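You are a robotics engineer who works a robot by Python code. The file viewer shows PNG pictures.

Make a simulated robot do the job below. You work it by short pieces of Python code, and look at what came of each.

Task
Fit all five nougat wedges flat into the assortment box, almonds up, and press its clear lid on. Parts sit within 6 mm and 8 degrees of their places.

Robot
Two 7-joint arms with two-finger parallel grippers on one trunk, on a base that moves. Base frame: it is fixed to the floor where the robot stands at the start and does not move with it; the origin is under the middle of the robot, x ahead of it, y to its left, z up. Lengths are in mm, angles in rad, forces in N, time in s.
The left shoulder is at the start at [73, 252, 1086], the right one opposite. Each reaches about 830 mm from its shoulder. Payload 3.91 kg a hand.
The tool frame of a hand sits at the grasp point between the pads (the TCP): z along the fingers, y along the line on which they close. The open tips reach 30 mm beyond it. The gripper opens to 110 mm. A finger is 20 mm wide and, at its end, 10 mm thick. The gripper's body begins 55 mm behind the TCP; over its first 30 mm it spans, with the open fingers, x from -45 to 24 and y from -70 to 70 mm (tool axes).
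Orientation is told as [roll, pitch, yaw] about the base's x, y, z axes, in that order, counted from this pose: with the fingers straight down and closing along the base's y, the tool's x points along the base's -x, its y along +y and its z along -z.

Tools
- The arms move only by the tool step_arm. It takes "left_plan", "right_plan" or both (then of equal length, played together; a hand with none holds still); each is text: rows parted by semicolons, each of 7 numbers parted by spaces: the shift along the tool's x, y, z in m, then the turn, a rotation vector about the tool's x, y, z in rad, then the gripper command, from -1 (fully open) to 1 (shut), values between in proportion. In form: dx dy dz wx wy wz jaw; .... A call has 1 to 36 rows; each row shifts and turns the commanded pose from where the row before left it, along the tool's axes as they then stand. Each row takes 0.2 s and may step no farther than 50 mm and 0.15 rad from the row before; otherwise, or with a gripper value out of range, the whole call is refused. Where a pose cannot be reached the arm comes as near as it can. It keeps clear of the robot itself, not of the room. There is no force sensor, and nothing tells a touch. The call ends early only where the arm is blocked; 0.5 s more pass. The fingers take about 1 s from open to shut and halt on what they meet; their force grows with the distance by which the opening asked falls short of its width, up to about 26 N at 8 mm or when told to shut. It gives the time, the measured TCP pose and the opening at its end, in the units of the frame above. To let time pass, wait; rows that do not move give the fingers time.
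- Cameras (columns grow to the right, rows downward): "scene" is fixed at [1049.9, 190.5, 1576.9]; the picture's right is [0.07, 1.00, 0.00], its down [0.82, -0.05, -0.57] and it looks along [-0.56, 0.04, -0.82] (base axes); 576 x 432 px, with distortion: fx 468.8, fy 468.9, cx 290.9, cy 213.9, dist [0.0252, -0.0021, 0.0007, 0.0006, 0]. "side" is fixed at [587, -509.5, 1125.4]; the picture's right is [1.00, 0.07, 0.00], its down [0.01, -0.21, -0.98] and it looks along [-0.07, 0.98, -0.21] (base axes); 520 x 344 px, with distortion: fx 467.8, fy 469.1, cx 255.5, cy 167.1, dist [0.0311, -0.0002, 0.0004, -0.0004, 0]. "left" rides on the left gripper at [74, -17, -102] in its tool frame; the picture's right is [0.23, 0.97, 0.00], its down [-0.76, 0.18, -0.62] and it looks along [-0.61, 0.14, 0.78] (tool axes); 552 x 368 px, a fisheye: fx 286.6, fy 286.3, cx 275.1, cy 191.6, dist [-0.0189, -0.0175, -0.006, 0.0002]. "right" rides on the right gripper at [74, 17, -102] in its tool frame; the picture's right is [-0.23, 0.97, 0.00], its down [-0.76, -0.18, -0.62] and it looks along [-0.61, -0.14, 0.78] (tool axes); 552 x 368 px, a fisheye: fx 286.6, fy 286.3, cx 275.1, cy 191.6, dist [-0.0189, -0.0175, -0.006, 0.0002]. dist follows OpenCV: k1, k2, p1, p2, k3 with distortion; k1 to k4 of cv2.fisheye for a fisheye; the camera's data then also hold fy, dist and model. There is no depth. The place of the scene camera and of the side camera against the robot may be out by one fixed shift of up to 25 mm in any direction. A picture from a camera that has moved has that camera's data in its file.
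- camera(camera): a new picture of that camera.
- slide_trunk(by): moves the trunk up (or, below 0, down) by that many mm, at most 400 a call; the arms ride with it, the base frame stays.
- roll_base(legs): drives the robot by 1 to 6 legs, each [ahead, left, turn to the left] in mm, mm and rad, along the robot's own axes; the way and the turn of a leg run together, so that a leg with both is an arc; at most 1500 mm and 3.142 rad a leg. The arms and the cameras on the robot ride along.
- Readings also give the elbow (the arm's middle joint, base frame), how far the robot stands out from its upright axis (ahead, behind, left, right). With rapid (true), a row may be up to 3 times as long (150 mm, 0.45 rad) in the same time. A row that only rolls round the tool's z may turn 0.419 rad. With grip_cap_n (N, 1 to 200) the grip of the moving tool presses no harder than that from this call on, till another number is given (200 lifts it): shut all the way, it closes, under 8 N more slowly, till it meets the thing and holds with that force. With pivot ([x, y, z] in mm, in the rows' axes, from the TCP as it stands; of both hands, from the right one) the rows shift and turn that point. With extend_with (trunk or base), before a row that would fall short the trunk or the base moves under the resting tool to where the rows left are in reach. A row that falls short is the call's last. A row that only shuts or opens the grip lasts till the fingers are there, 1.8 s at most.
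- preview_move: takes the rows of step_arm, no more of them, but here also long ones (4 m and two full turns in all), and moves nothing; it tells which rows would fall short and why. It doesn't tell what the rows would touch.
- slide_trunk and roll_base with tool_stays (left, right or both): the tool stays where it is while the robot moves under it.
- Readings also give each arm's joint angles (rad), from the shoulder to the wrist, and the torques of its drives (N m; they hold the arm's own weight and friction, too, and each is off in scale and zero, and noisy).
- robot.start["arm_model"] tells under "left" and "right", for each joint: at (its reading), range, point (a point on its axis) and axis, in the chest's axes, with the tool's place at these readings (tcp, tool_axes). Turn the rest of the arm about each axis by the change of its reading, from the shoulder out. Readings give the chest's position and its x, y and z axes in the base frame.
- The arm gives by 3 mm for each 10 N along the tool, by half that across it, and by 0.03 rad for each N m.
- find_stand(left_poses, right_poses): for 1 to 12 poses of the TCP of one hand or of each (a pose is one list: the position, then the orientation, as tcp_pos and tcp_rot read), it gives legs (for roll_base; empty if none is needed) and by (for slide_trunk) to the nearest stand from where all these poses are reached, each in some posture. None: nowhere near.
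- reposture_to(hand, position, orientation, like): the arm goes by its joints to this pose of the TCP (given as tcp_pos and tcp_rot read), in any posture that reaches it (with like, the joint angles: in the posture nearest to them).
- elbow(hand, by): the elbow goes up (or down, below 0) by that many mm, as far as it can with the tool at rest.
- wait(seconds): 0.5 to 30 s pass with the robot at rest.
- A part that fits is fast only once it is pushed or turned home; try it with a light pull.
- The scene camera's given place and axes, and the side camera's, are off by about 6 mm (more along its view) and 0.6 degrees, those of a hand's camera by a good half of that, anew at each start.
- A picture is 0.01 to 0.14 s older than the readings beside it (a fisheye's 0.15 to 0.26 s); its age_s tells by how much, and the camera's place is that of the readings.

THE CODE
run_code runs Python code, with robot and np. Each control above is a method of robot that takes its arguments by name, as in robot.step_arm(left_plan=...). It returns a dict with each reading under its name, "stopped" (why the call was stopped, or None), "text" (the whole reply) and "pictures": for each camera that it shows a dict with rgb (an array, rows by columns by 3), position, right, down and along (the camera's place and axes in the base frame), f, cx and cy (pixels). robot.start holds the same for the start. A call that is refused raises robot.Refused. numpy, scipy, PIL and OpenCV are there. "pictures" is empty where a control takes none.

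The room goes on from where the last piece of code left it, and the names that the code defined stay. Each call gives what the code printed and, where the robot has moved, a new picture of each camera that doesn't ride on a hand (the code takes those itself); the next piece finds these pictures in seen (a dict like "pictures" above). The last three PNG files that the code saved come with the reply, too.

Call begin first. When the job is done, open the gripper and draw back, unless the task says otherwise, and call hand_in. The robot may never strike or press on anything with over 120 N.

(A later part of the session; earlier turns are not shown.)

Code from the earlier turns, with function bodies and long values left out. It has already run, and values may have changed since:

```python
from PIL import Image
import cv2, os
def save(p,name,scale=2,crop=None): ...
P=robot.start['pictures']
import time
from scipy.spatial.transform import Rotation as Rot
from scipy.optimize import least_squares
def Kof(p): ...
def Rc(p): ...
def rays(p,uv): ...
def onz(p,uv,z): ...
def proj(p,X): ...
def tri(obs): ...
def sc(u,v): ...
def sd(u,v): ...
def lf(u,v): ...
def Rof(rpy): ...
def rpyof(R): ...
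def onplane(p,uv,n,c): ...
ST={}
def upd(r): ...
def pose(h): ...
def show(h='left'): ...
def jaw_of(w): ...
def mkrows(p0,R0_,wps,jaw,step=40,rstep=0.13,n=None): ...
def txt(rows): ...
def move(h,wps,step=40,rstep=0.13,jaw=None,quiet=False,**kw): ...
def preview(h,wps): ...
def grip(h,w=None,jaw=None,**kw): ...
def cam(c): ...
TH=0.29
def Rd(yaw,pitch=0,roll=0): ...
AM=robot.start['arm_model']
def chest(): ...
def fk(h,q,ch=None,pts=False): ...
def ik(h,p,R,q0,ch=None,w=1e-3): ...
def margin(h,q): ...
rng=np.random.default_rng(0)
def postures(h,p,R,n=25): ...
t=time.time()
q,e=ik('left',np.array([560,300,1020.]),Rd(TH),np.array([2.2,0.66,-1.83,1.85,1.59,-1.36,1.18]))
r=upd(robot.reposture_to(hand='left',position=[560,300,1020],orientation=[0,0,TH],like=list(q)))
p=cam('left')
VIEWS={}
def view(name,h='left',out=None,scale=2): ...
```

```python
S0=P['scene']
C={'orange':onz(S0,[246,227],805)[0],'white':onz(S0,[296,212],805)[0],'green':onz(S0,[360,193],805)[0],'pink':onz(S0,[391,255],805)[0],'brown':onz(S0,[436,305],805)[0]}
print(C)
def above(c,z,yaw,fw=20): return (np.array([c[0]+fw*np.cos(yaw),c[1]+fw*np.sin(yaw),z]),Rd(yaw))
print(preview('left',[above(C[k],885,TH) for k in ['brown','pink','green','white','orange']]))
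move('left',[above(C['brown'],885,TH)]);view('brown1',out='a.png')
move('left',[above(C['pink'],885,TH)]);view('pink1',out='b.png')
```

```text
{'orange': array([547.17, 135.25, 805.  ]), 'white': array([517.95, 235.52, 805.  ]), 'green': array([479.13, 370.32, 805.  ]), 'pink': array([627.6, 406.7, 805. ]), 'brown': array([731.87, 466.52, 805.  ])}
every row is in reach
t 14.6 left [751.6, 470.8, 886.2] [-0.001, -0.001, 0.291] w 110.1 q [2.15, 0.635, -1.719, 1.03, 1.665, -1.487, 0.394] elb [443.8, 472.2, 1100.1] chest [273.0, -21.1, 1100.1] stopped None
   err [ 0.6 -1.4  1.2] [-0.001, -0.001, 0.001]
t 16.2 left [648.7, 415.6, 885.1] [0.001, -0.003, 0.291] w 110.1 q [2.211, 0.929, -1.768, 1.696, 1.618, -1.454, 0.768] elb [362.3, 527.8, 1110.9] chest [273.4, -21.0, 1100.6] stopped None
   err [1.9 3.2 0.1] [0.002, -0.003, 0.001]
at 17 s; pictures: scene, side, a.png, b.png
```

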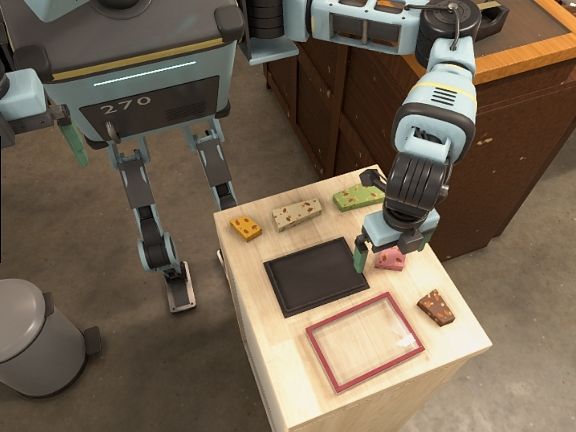

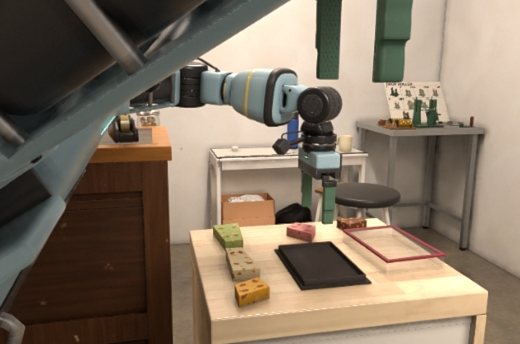

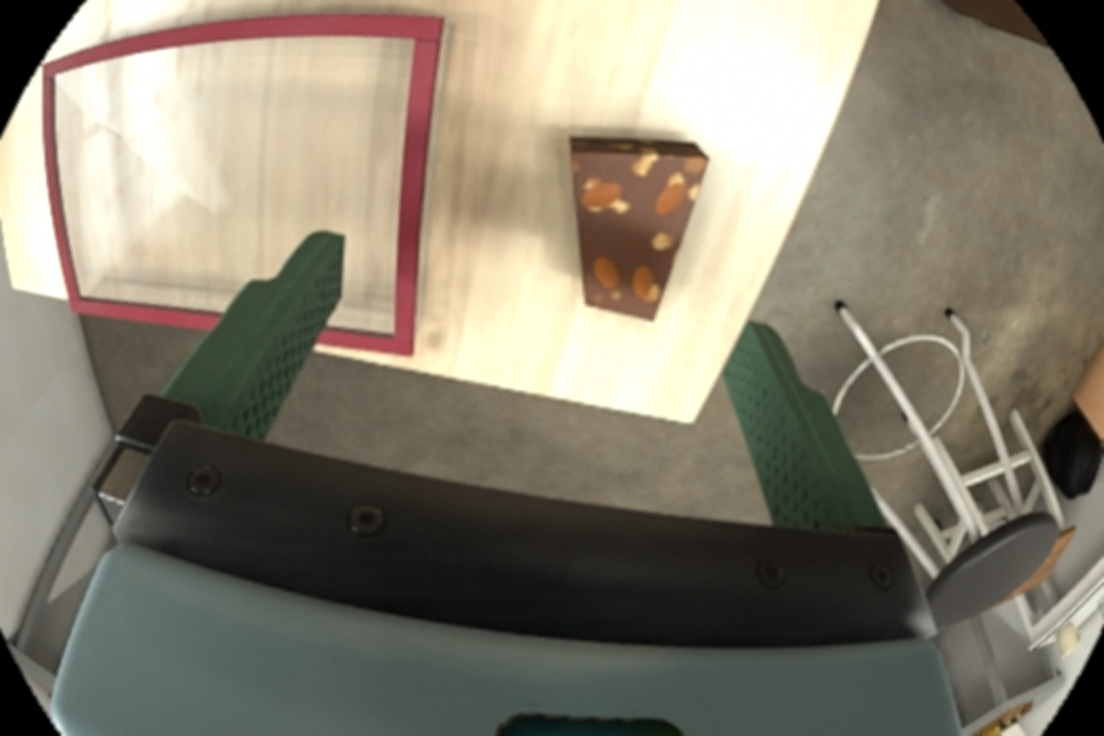

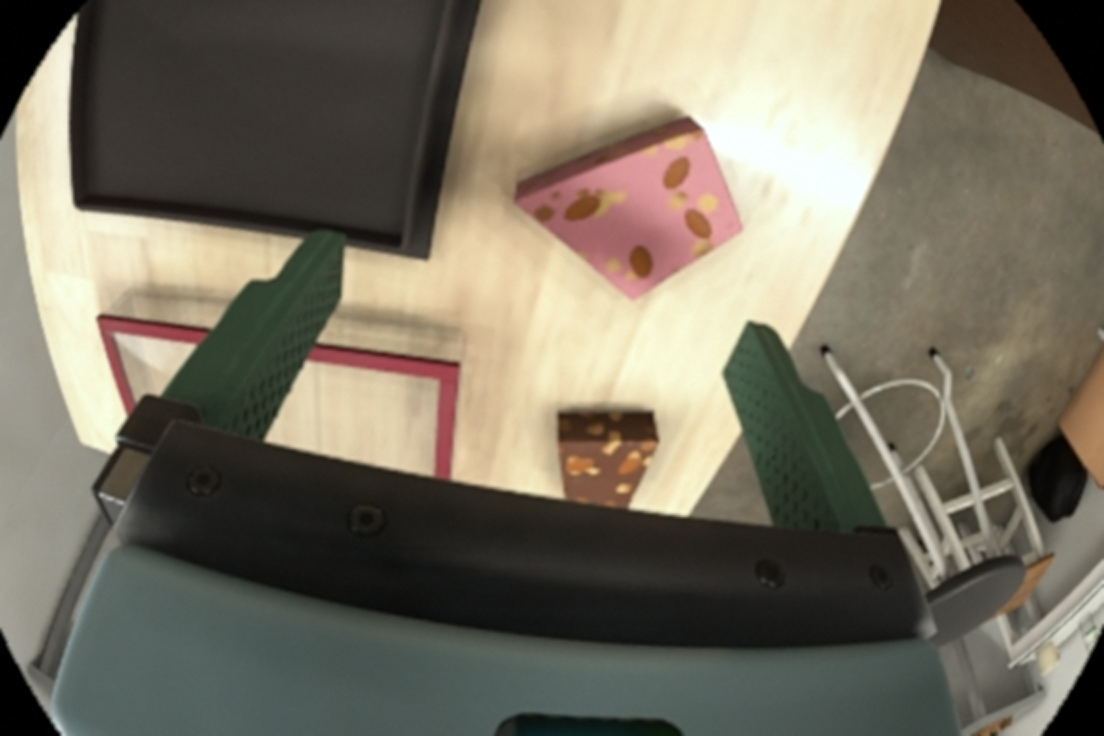

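```python
move('left',[above(C['green'],885,TH)]);view('green1',out='a.png')
move('left',[above(C['white'],885,TH)]);view('white1',out='b.png')
move('left',[above(C['orange'],885,TH)]);view('orange1',out='c.png')
```

```text
t 18.1 left [498.1, 373.9, 883.0] [0.001, -0.003, 0.291] w 110.1 q [2.244, 1.274, -1.778, 2.304, 1.546, -1.489, 1.035] elb [255.7, 559.5, 1098.2] chest [272.7, -21.4, 1098.8] stopped None
   err [-0.2 -2.1 -2. ] [0.002, -0.003, 0.001]
t 20.1 left [536.9, 243.9, 885.5] [-0.001, 0.002, 0.292] w 110.1 q [2.222, 0.834, -1.754, 2.29, 1.569, -1.447, 1.456] elb [392.4, 515.3, 1115.3] chest [273.9, -21.5, 1099.2] stopped None
   err [-0.2  2.7  0.5] [-0.002, 0.002, 0.002]
t 21.7 left [566.4, 137.0, 883.6] [0.006, 0.003, 0.285] w 110.1 q [2.21, 0.469, -1.716, 2.145, 1.599, -1.443, 1.669] elb [479.0, 430.0, 1114.6] chest [272.9, -21.4, 1097.2] stopped None
   err [ 0.1 -4.  -1.4] [0.005, 0.005, -0.005]
at 22 s; pictures: scene, side, a.png, b.png, c.png
```

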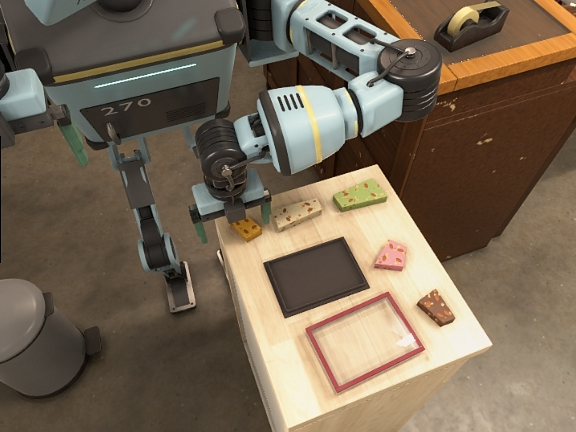

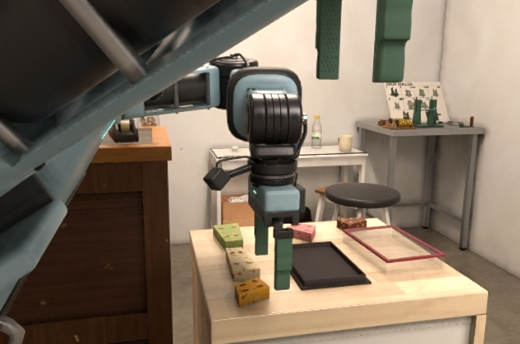

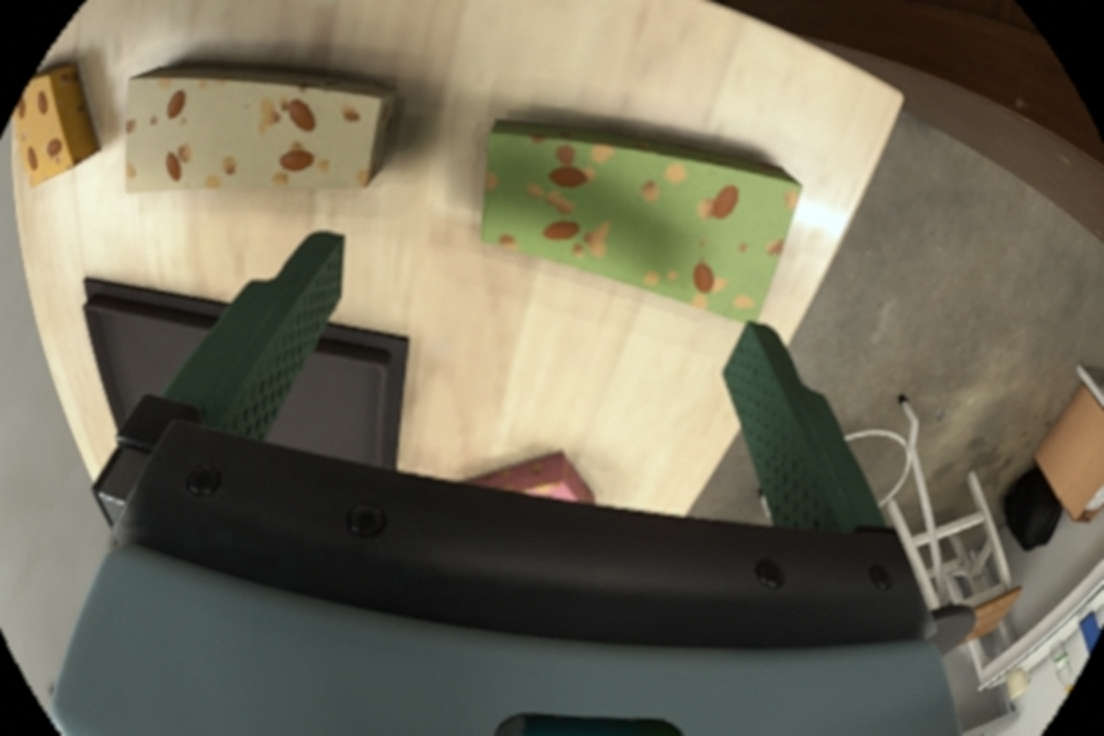

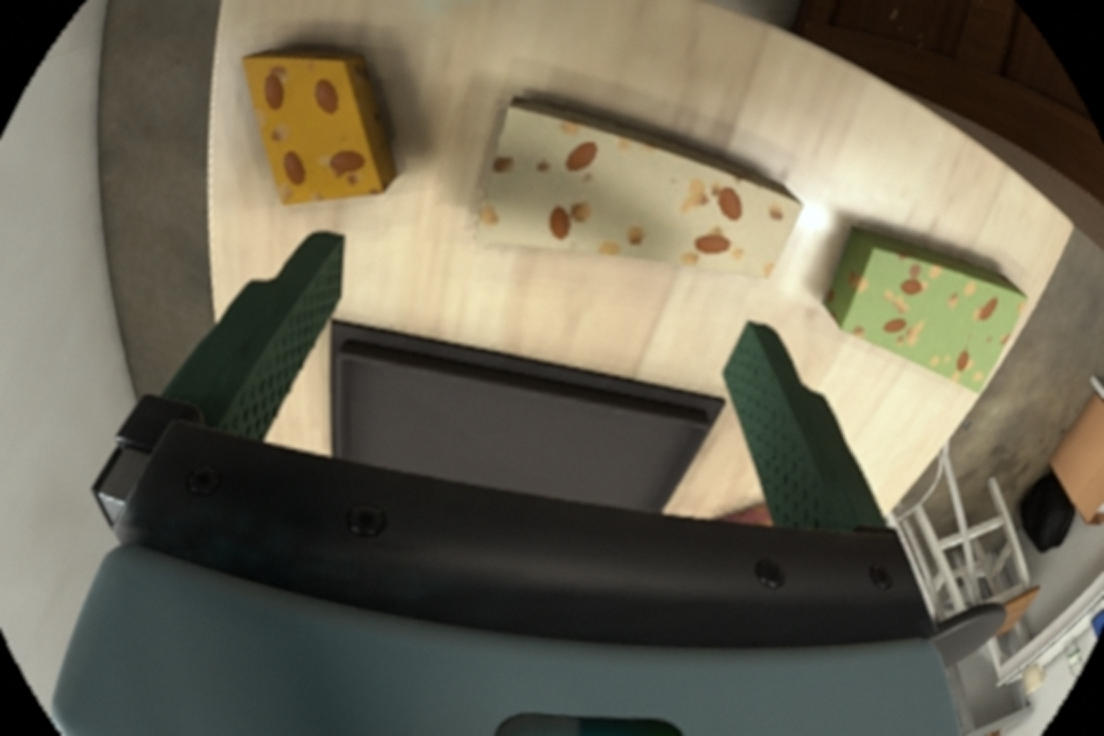

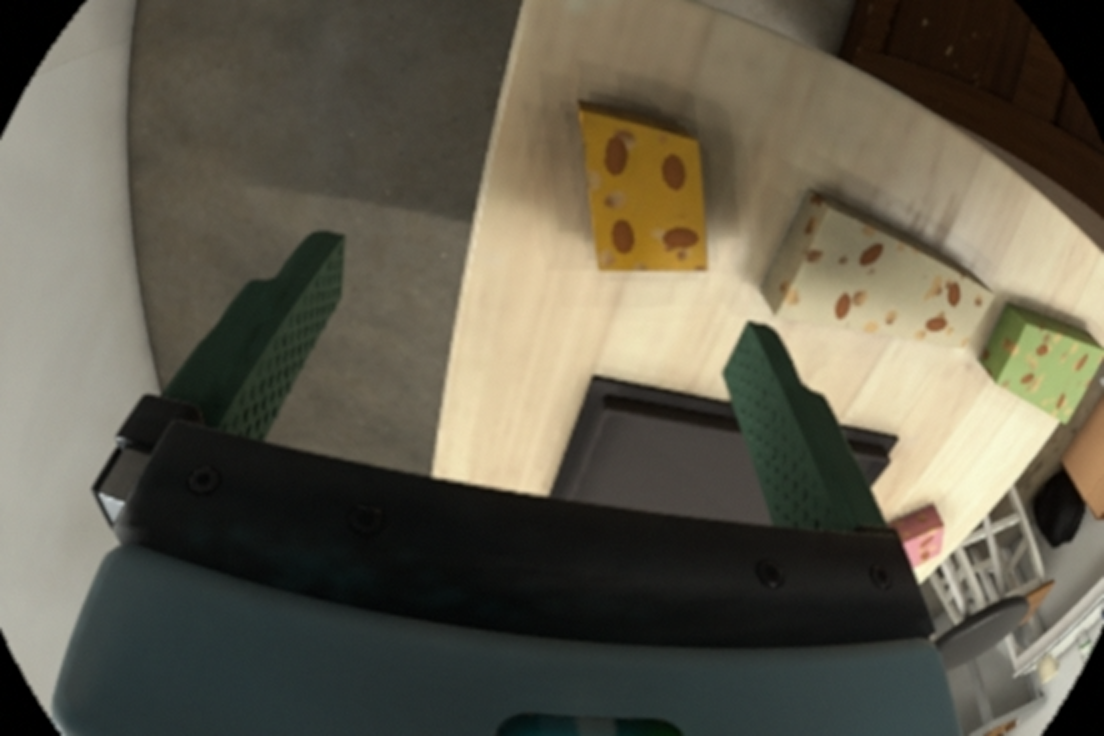

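```python
move('left',[([600,250,930],Rd(TH)),([600,230,930],Rd(TH-1.57))]);view('y1',out='a.png')
move('left',[([590,290,930],Rd(TH-3.0))]);view('y2',out='b.png')
move('left',[([740,360,900],Rd(TH-3.0))]);view('y3',out='c.png')
```

```text
t 25.9 left [601.8, 233.3, 932.0] [0.004, -0.007, -1.279] w 110.1 q [2.236, 0.709, -1.613, 2.056, 1.676, -1.555, -0.218] elb [426.6, 487.7, 1121.8] chest [272.6, -21.3, 1097.6] stopped None
   err [1.8 3.3 2. ] [-0.006, -0.006, 0.001]
t 29.1 left [588.4, 289.4, 929.3] [0.001, -0.004, -2.712] w 110.1 q [2.197, 0.867, -1.587, 2.075, 1.655, -1.592, -1.787] elb [380.5, 515.8, 1111.9] chest [272.9, -20.2, 1098.8] stopped None
   err [-1.6 -0.6 -0.7] [-0.003, 0.003, -0.002]
t 31.1 left [741.5, 360.6, 900.9] [-0.003, -0.001, -2.71] w 110.1 q [2.155, 0.609, -1.632, 1.346, 1.614, -1.55, -2.258] elb [450.7, 465.6, 1097.0] chest [274.1, -20.9, 1095.3] stopped None
   err [1.5 0.6 0.9] [0.002, 0.002, -0.0]
at 32 s; pictures: scene, side, a.png, b.png, c.png
```

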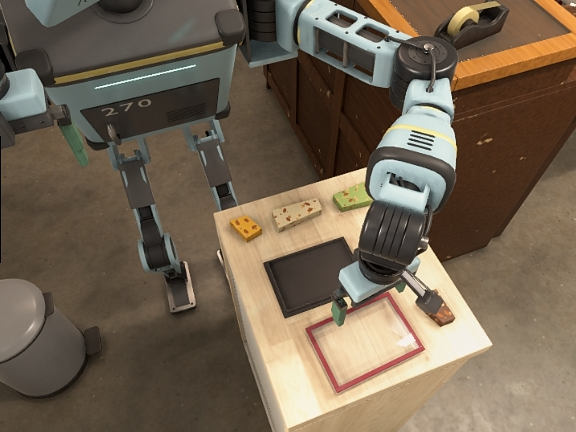

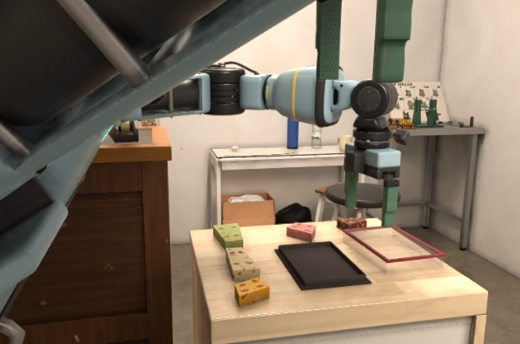

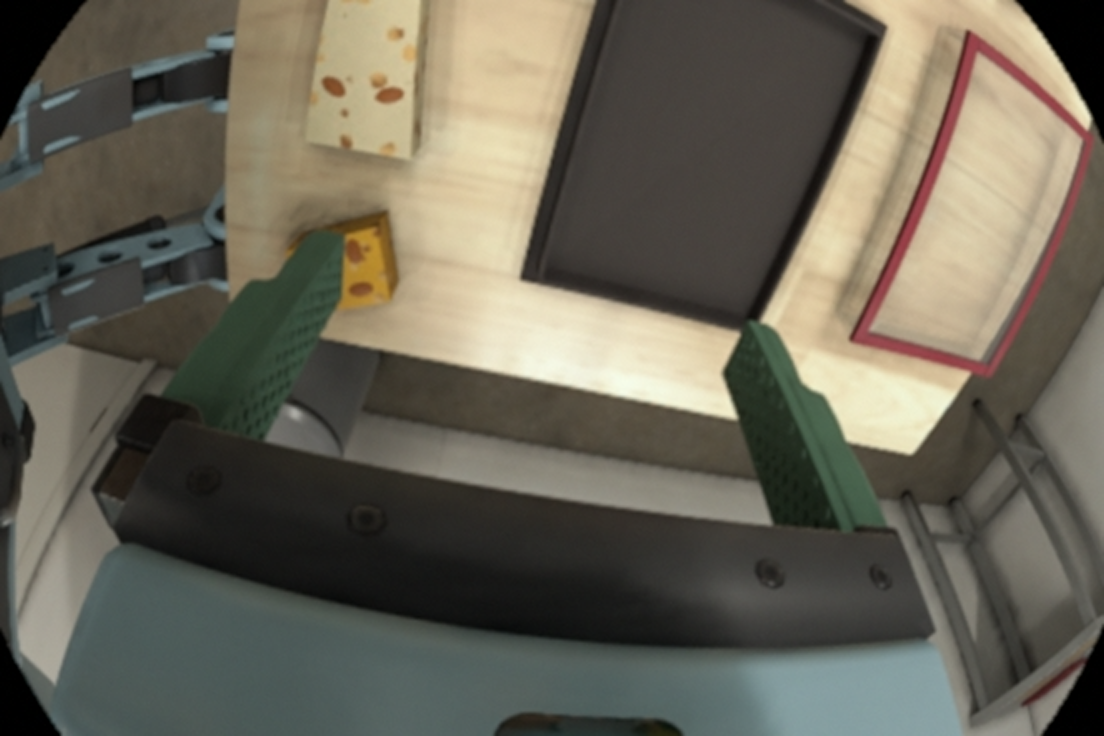

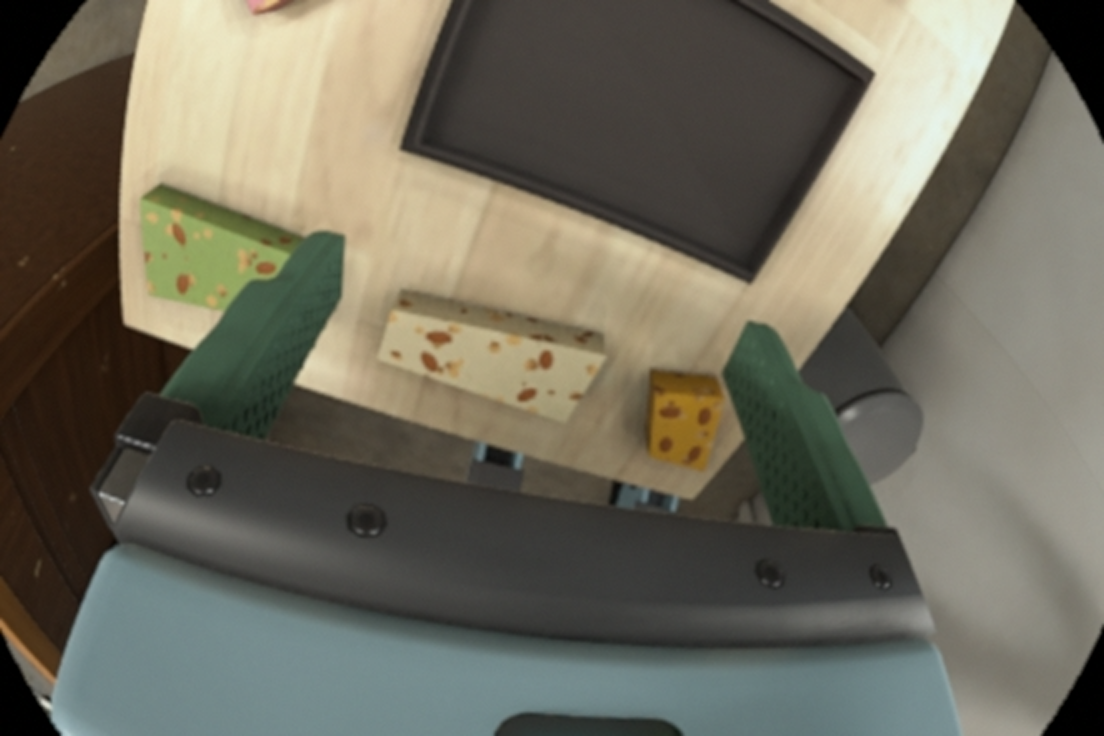

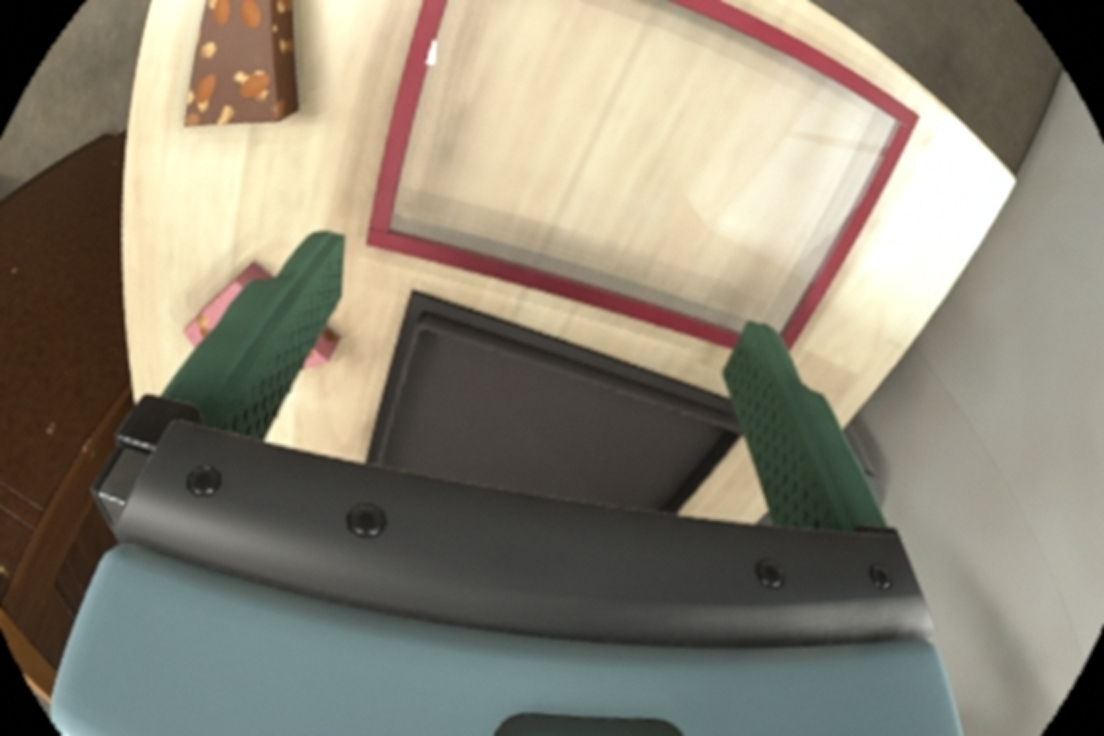

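```python
OB={'v0':dict(tNR=(340,133),tNL=(619,187),lNR=(349,373),lNL=(584,405),TNL=(911,59)),
'tray1':dict(tNR=(398,94),tNL=(831,212)),
'lid1':dict(tFR=(341,24),tFL=(818,142),lNR=(370,155),lNL=(854,248),lFR=(369,430),lFL=(742,475),p0=(918,101),p1=(1031,83),p2=(1042,161),p3=(980,205),b0=(891,349),b1=(958,344),b2=(897,440),b3=(863,434)),
'brown1':dict(lNL=(443,18),lFL=(412,354),lNR=(43,65),lFR=(73,312),TFL=(694,423),b0=(571,153),b1=(708,158),b2=(654,321),b3=(585,303)),
'pink1':dict(tFL=(429,259),lNR=(98,316),lNL=(459,364),p0=(515,201),p1=(704,130),p2=(743,229),p3=(634,299),b0=(558,441),b1=(658,440)),
'green1':dict(tNR=(85,279),tNL=(409,338),TNL=(903,96),g0=(490,133),g1=(801,186),g3=(482,240),w0=(129,79),w1=(384,97),w2=(366,186),w3=(126,192)),
'white1':dict(tNR=(332,320),tNL=(725,400),TNL=(1073,226),w0=(509,106),w1=(803,205),w2=(768,279),w3=(476,245),o0=(243,58),o1=(346,60),o2=(384,192),o3=(283,205),g1=(1026,298),g2=(978,393),g3=(840,327),g0=(875,246)),
'orange1':dict(tNR=(594,376),tNL=(897,436),o0=(578,108),o1=(697,141),o2=(707,269),o3=(599,269)),
'y1':dict(tNR=(521,279),tFL=(886,29),lNL=(969,31),lNR=(851,340),lFR=(990,376),lFL=(1093,135),TFR=(914,455),w0=(306,142),w3=(411,159)),
'y2':dict(tNL=(401,149),tNR=(751,283),tFR=(874,73),TNL=(124,324),TNR=(694,499),w2=(393,309),w3=(607,354),w0=(567,421),w1=(377,358),o2=(651,389),o3=(724,395),o0=(704,470),o1=(649,456),g2=(140,198),g1=(149,294)),
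'y3':dict(tFL=(414,290),lNL=(367,244),lFR=(919,117),TFR=(1016,181),b1=(185,126),b0=(281,120))}
OB['v0'].update(g0=(701,55),g1=(860,102),g2=(836,185),g3=(690,115),p0=(622,328),p1=(711,292),p2=(730,339),p3=(677,374))
def adj(p,x,xv=None):
    q=dict(p);Rm=Rc(p);
    R2=Rm@Rot.from_rotvec(x[3:6]).as_matrix();pos=p['position']+Rm@x[:3]
    if xv is not None:
        dR=Rot.from_rotvec(xv[3:]).as_matrix();t=p['tcp'][0];pos=t+dR@(pos-t)+xv[:3];R2=dR@R2
    q['position']=pos;q['right'],q['down'],q['along']=R2.T;return q
names=sorted({n for v in OB.values() for n in v});names=[n for n in names if sum(n in v for v in OB.values())>1]
X0=np.array([tri([(VIEWS[k],lf(*v[n])) for k,v in OB.items() if n in v])[0] for n in names])
vk=list(OB)
def resid(x):
    xc=x[:6];xv=x[6:6+6*len(vk)].reshape(-1,6);X=x[6+6*len(vk):].reshape(-1,3);out=[xc[:3]/4,xc[3:]/.008,(xv[:,:3]/.5).ravel(),(xv[:,3:]/.002).ravel()]
    for i,k in enumerate(vk):
        ns=[n for n in OB[k] if n in names];p=adj(VIEWS[k],xc,xv[i])
        out.append(((proj(p,X[[names.index(n) for n in ns]])-np.array([lf(*OB[k][n]) for n in ns]))/.6).ravel())
    return np.concatenate(out)
s=least_squares(resid,np.r_[np.zeros(6+6*len(vk)),X0.ravel()],loss='soft_l1',x_scale='jac')
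XC=s.x[:6];print(XC[:3],XC[3:]*1000,np.sqrt(np.mean(s.fun[6+6*len(vk):]**2))*.6)
print(s.x[6:6+6*len(vk)].reshape(-1,6)*[1,1,1,1000,1000,1000])
XB=dict(zip(names,s.x[6+6*len(vk):].reshape(-1,3)))
for n in names: print(n,XB[n])
def polyinfo(Q):
    Q=np.array(Q)[:,:2];e=np.roll(Q,-1,0)-Q;L=np.linalg.norm(e,axis=1);a=np.arctan2(e[:,1],e[:,0])
    ang=180-np.degrees((a-np.roll(a,1)+np.pi)%(2*np.pi)-np.pi)
    area=.5*np.sum(Q[:,0]*np.roll(Q[:,1],-1)-Q[:,1]*np.roll(Q[:,0],-1))
    return 'len',L,'ang',np.where(ang>180,360-ang,ang),'dir',np.degrees(a),'area',round(area)
for c in 'bgopw': print(c,*polyinfo([XB[c+str(i)] for i in range(4)]))
for c in 'lt': print(c,*polyinfo([XB[c+i] for i in ('NR','NL','FL','FR')]))
```

```text
[ 1.42 -2.58 -1.59] [-3.05 -1.5  -4.33] 0.49553028436700924
[[ 0.32  0.09  0.56  0.72 -0.95 -1.19]
 [ 0.01  0.   -0.06 -0.17 -0.1   0.59]
 [ 0.44  0.77 -0.21  0.07 -0.41  0.13]
 [-0.41  0.09  0.07  0.46  0.08 -0.98]
 [-0.18 -1.05  0.17 -1.19 -0.44  0.18]
 [ 0.2   0.09  0.04  0.04 -0.31  0.23]
 [-0.02 -0.36 -0.08 -0.22  0.52  0.77]
 [-0.83  0.26  0.08  0.47  0.47  0.07]
 [-0.07 -0.44  0.05 -0.28  0.53 -0.83]
 [ 0.1   0.55 -0.27  0.81 -0.85  0.38]
 [ 0.12 -0.25 -0.21 -0.81 -0.21  0.54]]
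TFR [903.82 213.53 803.42]
TNL [381.76 452.5  800.51]
b0 [720.67 460.03 820.88]
b1 [699.52 495.86 820.65]
b2 [756.94 515.52 820.54]
b3 [762.96 490.62 821.57]
g0 [473.15 339.87 820.58]
g1 [435.61 430.44 819.88]
g2 [485.8  451.58 820.37]
g3 [505.67 353.87 819.61]
lFL [807.99 446.86 827.43]
lFR [864.88 293.02 827.85]
lNL [700.65 408.   826.29]
lNR [757.06 253.96 826.6 ]
o0 [521.08 124.5  818.26]
o1 [510.23 159.6  819.43]
o2 [544.73 188.89 818.68]
o3 [564.05 157.68 818.57]
p0 [640.69 397.85 816.41]
p1 [589.65 433.65 820.64]
p2 [608.91 464.26 820.42]
p3 [649.8  448.48 821.05]
tFL [679.84 382.33 803.45]
tFR [726.24 220.75 804.09]
tNL [565.83 349.07 802.58]
tNR [612.49 187.22 802.72]
w0 [502.27 210.56 819.29]
w1 [477.77 306.44 819.2 ]
w2 [506.48 313.28 819.95]
w3 [546.19 222.58 820.7 ]
b len [41.61 60.69 25.61 52.2 ] ang [ 84.66  78.35  84.7  112.29] dir [ 120.55   18.9   -76.41 -144.11] area -1855
g len [98.04 54.46 99.71 35.41] ang [ 89.22  90.33  78.65 101.8 ] dir [ 112.51   22.84  -78.51 -156.71] area -4397
o len [36.74 45.26 36.71 54.29] ang [ 69.51 113.15  81.43  95.91] dir [ 107.19   40.33  -58.23 -142.32] area -1756
p len [62.35 36.16 43.83 51.44] ang [ 65.15  92.86 101.08 100.9 ] dir [ 144.96   57.82  -21.1  -100.19] area -2233
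w len [98.96 29.51 99.01 45.53] ang [ 89.03  89.05 100.26  81.66] dir [ 104.34   13.39  -66.35 -164.69] area -3690
l len [164.05 114.16 164.03 114.68] ang [90.2  89.79 90.39 89.62] dir [ 110.12   19.9   -69.7  -160.08] area -18769
t len [168.45 118.76 168.11 118.58] ang [89.66 90.18 89.76 90.4 ] dir [ 106.08   16.26  -73.98 -163.58] area -19970
at 32 s; pictures: none, as the robot has not moved
```

```python
def cal(p): return adj(p,XC)
def ortho(p,c,yaw,z,half=(100,75),res=5):
    # picture: right = -v (robot's right), up = +u (ahead)
    u=np.array([np.cos(yaw),np.sin(yaw),0]);v=np.array([-np.sin(yaw),np.cos(yaw),0])
    a=np.arange(-half[0]*res,half[0]*res)/res;b=np.arange(-half[1]*res,half[1]*res)/res
    A,B=np.meshgrid(a,b);X=np.array([c[0],c[1],z])-A[...,None]*v-B[...,None]*u
    uv=proj(p,X.reshape(-1,3)).reshape(len(b),len(a),2).astype(np.float32)
    return cv2.remap(p['rgb'],uv[...,0],uv[...,1],cv2.INTER_CUBIC)
def enh(im,lo=15,hi=95):
    return (np.clip((im.astype(float)-lo)/(hi-lo),0,1)*255).astype(np.uint8)
TC=np.mean([XB['t'+i] for i in('NR','NL','FL','FR')],0);TY=np.radians(16.2)
LC=np.mean([XB['l'+i] for i in('NR','NL','FL','FR')],0);LY=np.radians(20.1)
print(TC,LC)
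save(enh(VIEWS['tray1']['rgb']),'a.png',5,(170,30,430,230))
save(enh(VIEWS['lid1']['rgb'],60,255),'b.png',5,(165,55,440,250))
save(enh(VIEWS['y1']['rgb'],60,255),'c.png',6,(400,0,552,200))
```

```text
[646.1  284.84 803.21] [782.64 350.46 827.04]
at 32 s; pictures: a.png, b.png, c.png
```

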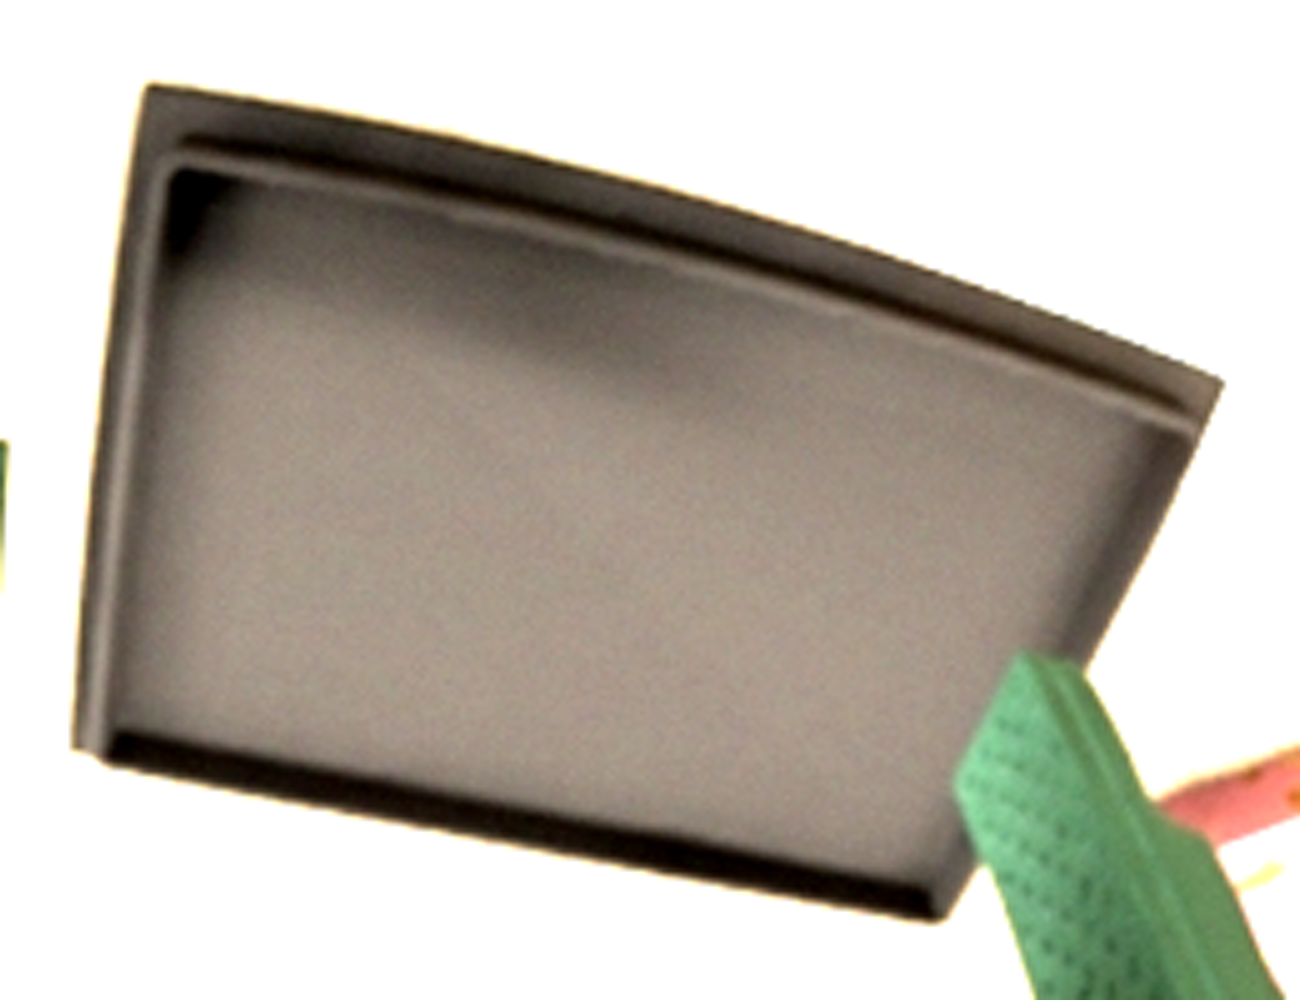

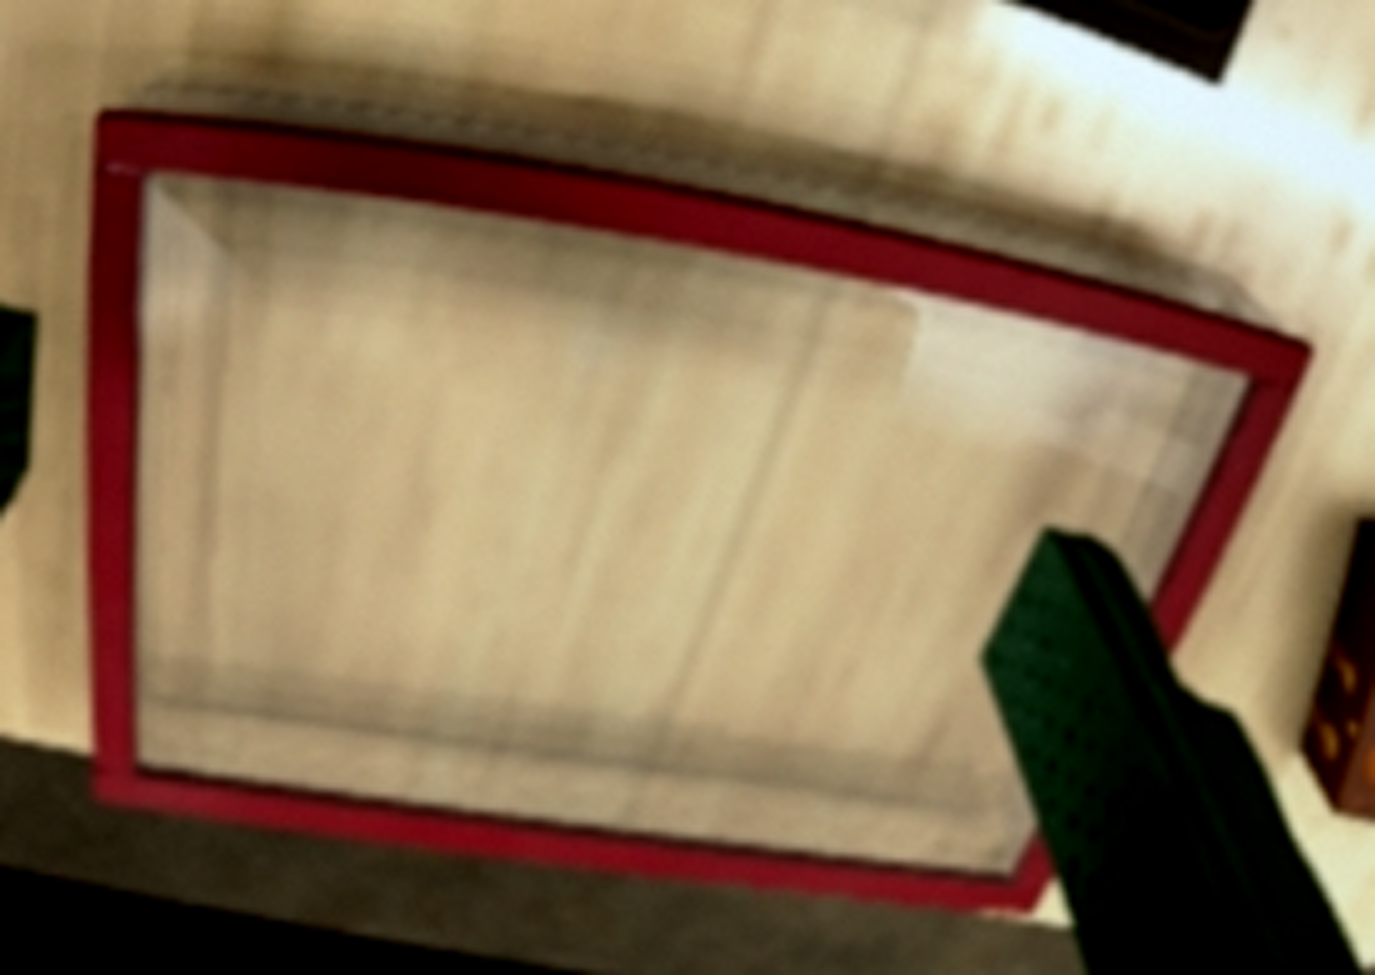

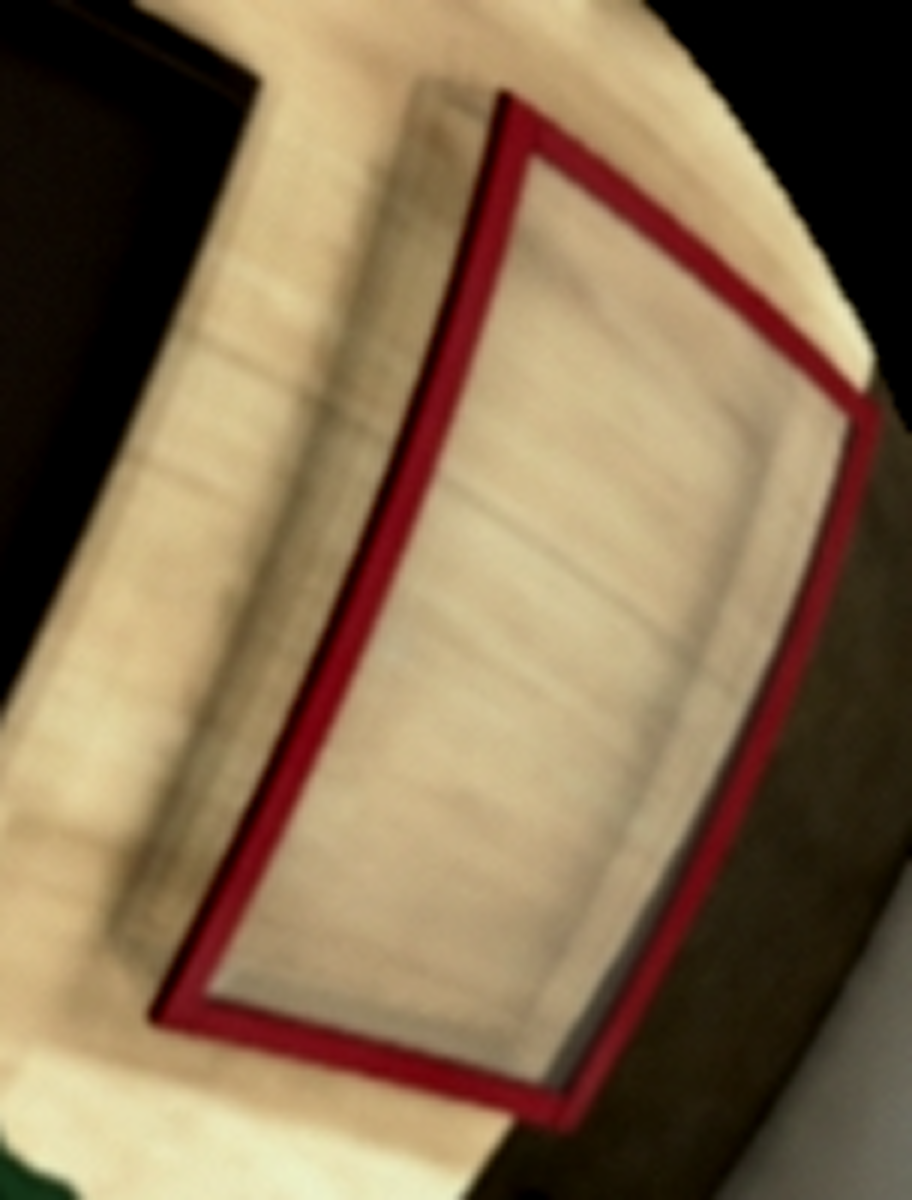

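```python
def tf(a,b,z,c=None,yaw=None):
    c=TC if c is None else c;yaw=TY if yaw is None else yaw
    return np.array([c[0]+a*np.cos(yaw)-b*np.sin(yaw),c[1]+a*np.sin(yaw)+b*np.cos(yaw),z])
move('left',[(tf(-5,0,880),Rd(TY-np.pi+0.05))]);view('t_a')
move('left',[(tf(0,30,870),Rd(TY-np.pi/2))]);view('t_b')
move('left',[(tf(0,-40,870),Rd(TY-np.pi/2))]);view('t_c')
move('left',[(tf(5,0,870),Rd(TY))]);view('t_d')
move('left',[(tf(0,40,870),Rd(TY+np.pi/2))]);view('t_e')
move('left',[(tf(0,-30,870),Rd(TY+np.pi/2-0.1))]);view('t_f')
ims=[enh(ortho(cal(VIEWS[k]),TC,TY,811,res=3)) for k in('t_a','t_b','t_c','t_d','t_e','t_f')]
save(np.vstack([np.hstack(ims[i:i+2]) for i in(0,2,4)]),'a.png',1)
```

```text
t 32.9 left [640.7, 285.8, 880.6] [0.003, 0.006, -2.811] w 110.1 q [2.155, 0.749, -1.655, 1.885, 1.58, -1.504, -1.962] elb [414.9, 496.3, 1088.2] chest [274.1, -20.4, 1091.7] stopped None
   err [-0.6  2.4  0.6] [-0.001, -0.007, -0.002]
t 36.2 left [636.9, 313.4, 868.4] [-0.004, 0.001, -1.285] w 110.1 q [2.1, 0.806, -1.639, 1.868, 1.546, -1.504, -0.506] elb [400.7, 504.8, 1076.2] chest [273.0, -20.1, 1095.0] stopped None
   err [-0.8 -0.2 -1.6] [-0.0, 0.004, 0.003]
t 37.6 left [655.6, 246.7, 871.6] [-0.004, 0.004, -1.289] w 110.1 q [2.142, 0.627, -1.653, 1.829, 1.576, -1.504, -0.37] elb [449.2, 470.4, 1080.8] chest [274.3, -20.2, 1088.7] stopped None
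   err [-1.7  0.3  1.6] [0.003, 0.005, -0.001]
t 41.0 left [653.6, 286.5, 868.9] [-0.001, 0.002, 0.287] w 110.1 q [2.128, 0.721, -1.651, 1.831, 1.564, -1.501, 1.112] elb [423.6, 492.3, 1084.0] chest [274.2, -20.8, 1090.4] stopped None
   err [ 2.7  0.3 -1.1] [-0.002, 0.002, 0.004]
t 44.5 left [634.2, 322.4, 871.5] [0.0, 0.001, 1.852] w 110.1 q [2.115, 0.834, -1.644, 1.878, 1.552, -1.503, 2.615] elb [392.8, 513.3, 1080.1] chest [273.7, -20.8, 1092.7] stopped None
   err [-0.7 -0.9  1.5] [-0.001, -0.0, -0.002]
t 45.8 left [657.4, 256.1, 869.7] [0.0, -0.002, 1.756] w 110.1 q [2.107, 0.653, -1.642, 1.826, 1.55, -1.501, 2.644] elb [440.7, 474.7, 1082.3] chest [273.8, -20.3, 1095.2] stopped None
   err [ 2.9  0.1 -0.3] [0.002, 0.0, 0.002]
at 46 s; pictures: scene, side, a.png
```

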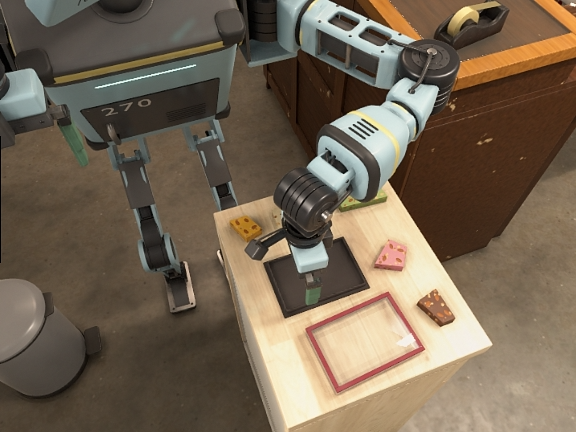

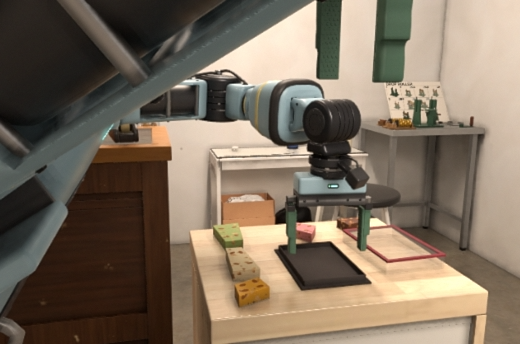

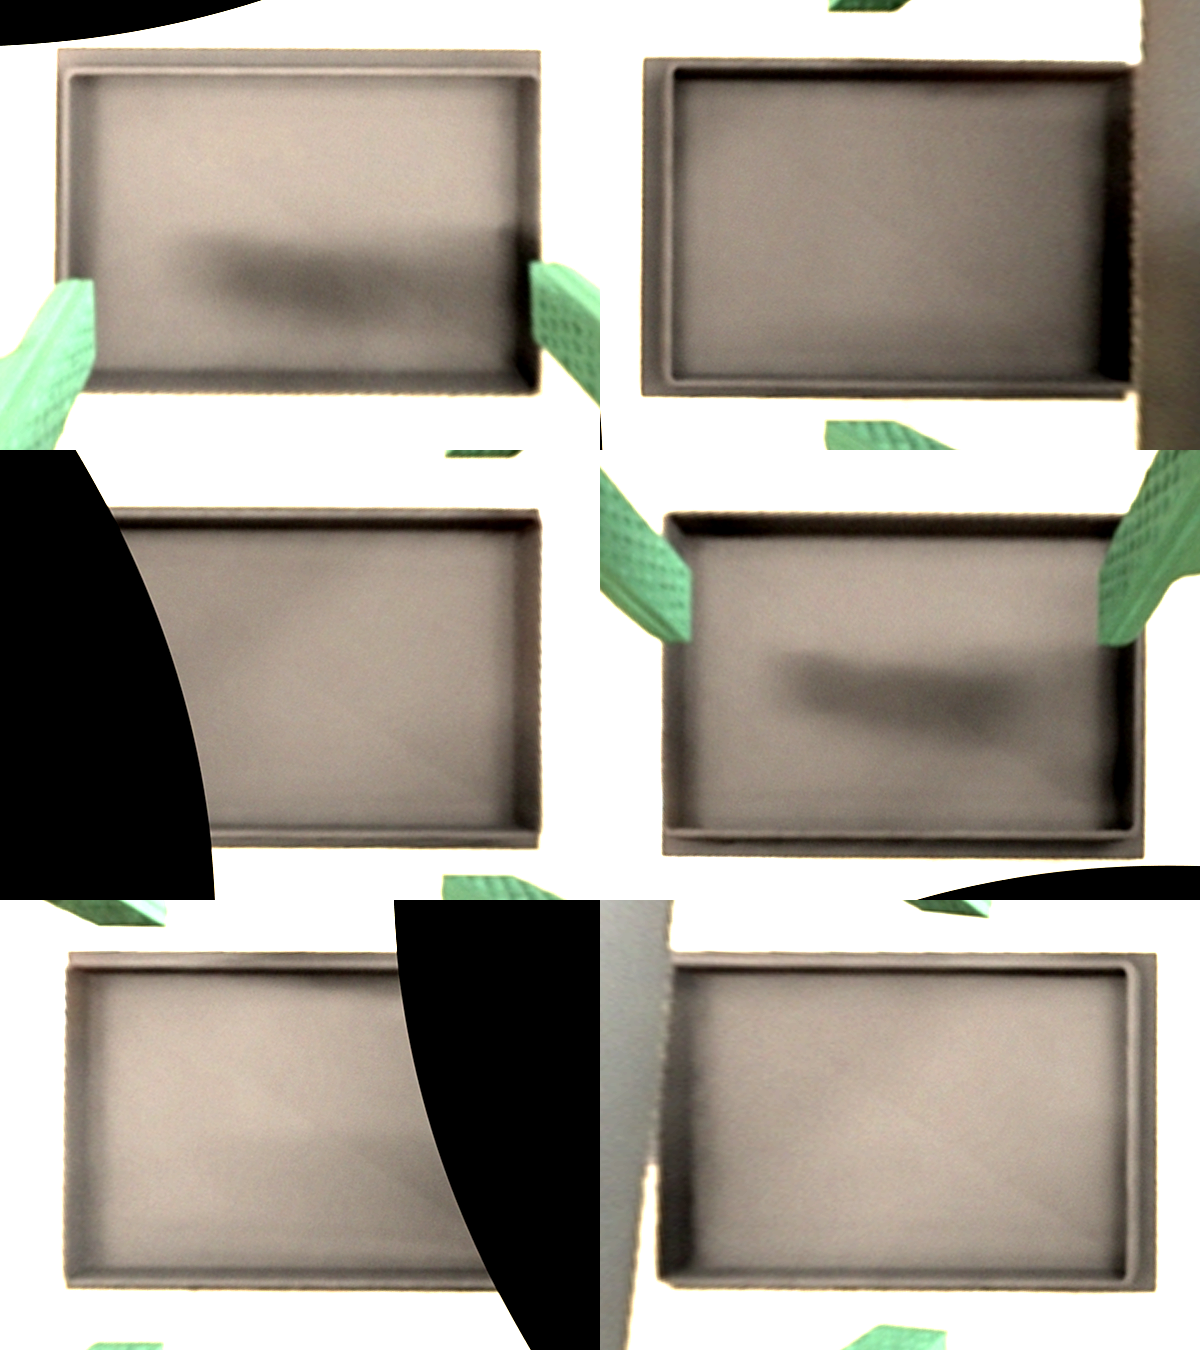

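```python
from scipy.ndimage import map_coordinates
from PIL import ImageDraw
def samp(p,X):
    uv=proj(p,X.reshape(-1,3));g=p['rgb'].astype(float)
    out=np.stack([map_coordinates(g[...,i],[uv[:,1],uv[:,0]],order=1,cval=np.nan) for i in range(3)],-1)
    return out.reshape(X.shape[:-1]+(3,))
def profile(p,side,z,offs,span,c=None,yaw=None):
    t=np.linspace(span[0],span[1],60);O,T=np.meshgrid(offs,t)
    a,b={'N':(-O,T),'F':(O,T),'L':(T,O),'R':(T,-O)}[side]
    X=np.moveaxis(tf(a,b,np.full(a.shape,z),c,yaw),0,-1)
    return np.nanmean(samp(p,X),0)
cols=['red','green','blue','orange','purple','black']
im=Image.new('RGB',(1200,1200),'white');d=ImageDraw.Draw(im)
ks=('t_a','t_b','t_c','t_d','t_e','t_f')
for j,side in enumerate('NFLR'):
    o0=40 if side in 'NF' else 65;offs=np.arange(o0,o0+24,.1)
    for x in range(25):
        d.line([(x*50,j*300),(x*50,j*300+290)],fill='#ddd');d.text((x*50+2,j*300+280),str(o0+x),fill='black')
    d.text((5,j*300+5),side,fill='black')
    for k,c in zip(ks,cols):
        sp=(-35,35)
        if k=='t_a' and side in 'LR': sp=(0,40)
        if k=='t_d' and side in 'LR': sp=(-45,-15)
        pr=profile(cal(VIEWS[k]),side,813.,offs,sp).mean(1)
        pts=[((o-o0)*50,j*300+290-min(v,110)*2.6) for o,v in zip(offs,pr) if np.isfinite(v)]
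        if len(pts)>1:d.line(pts,fill=c,width=2)
im.save('a.png')
for k,c in zip(ks,cols):
    p=cal(VIEWS[k]);dd=p['position']-TC;print(k,c,(dd@np.array([np.cos(TY),np.sin(TY),0])).round(1),(dd@np.array([-np.sin(TY),np.cos(TY),0])).round(1),p['position'][2].round(1))
```

```text
code16:12: RuntimeWarning: Mean of empty slice
  return np.nanmean(samp(p,X),0)
t_a red 71.1 22.2 983.5
t_b green -15.9 106.4 970.3
t_c blue -16.8 35.7 973.5
t_d orange -70.7 -17.7 971.2
t_e purple 16.8 -38.1 972.5
t_f black 11.8 -107.2 972.2
at 46 s; pictures: a.png
```

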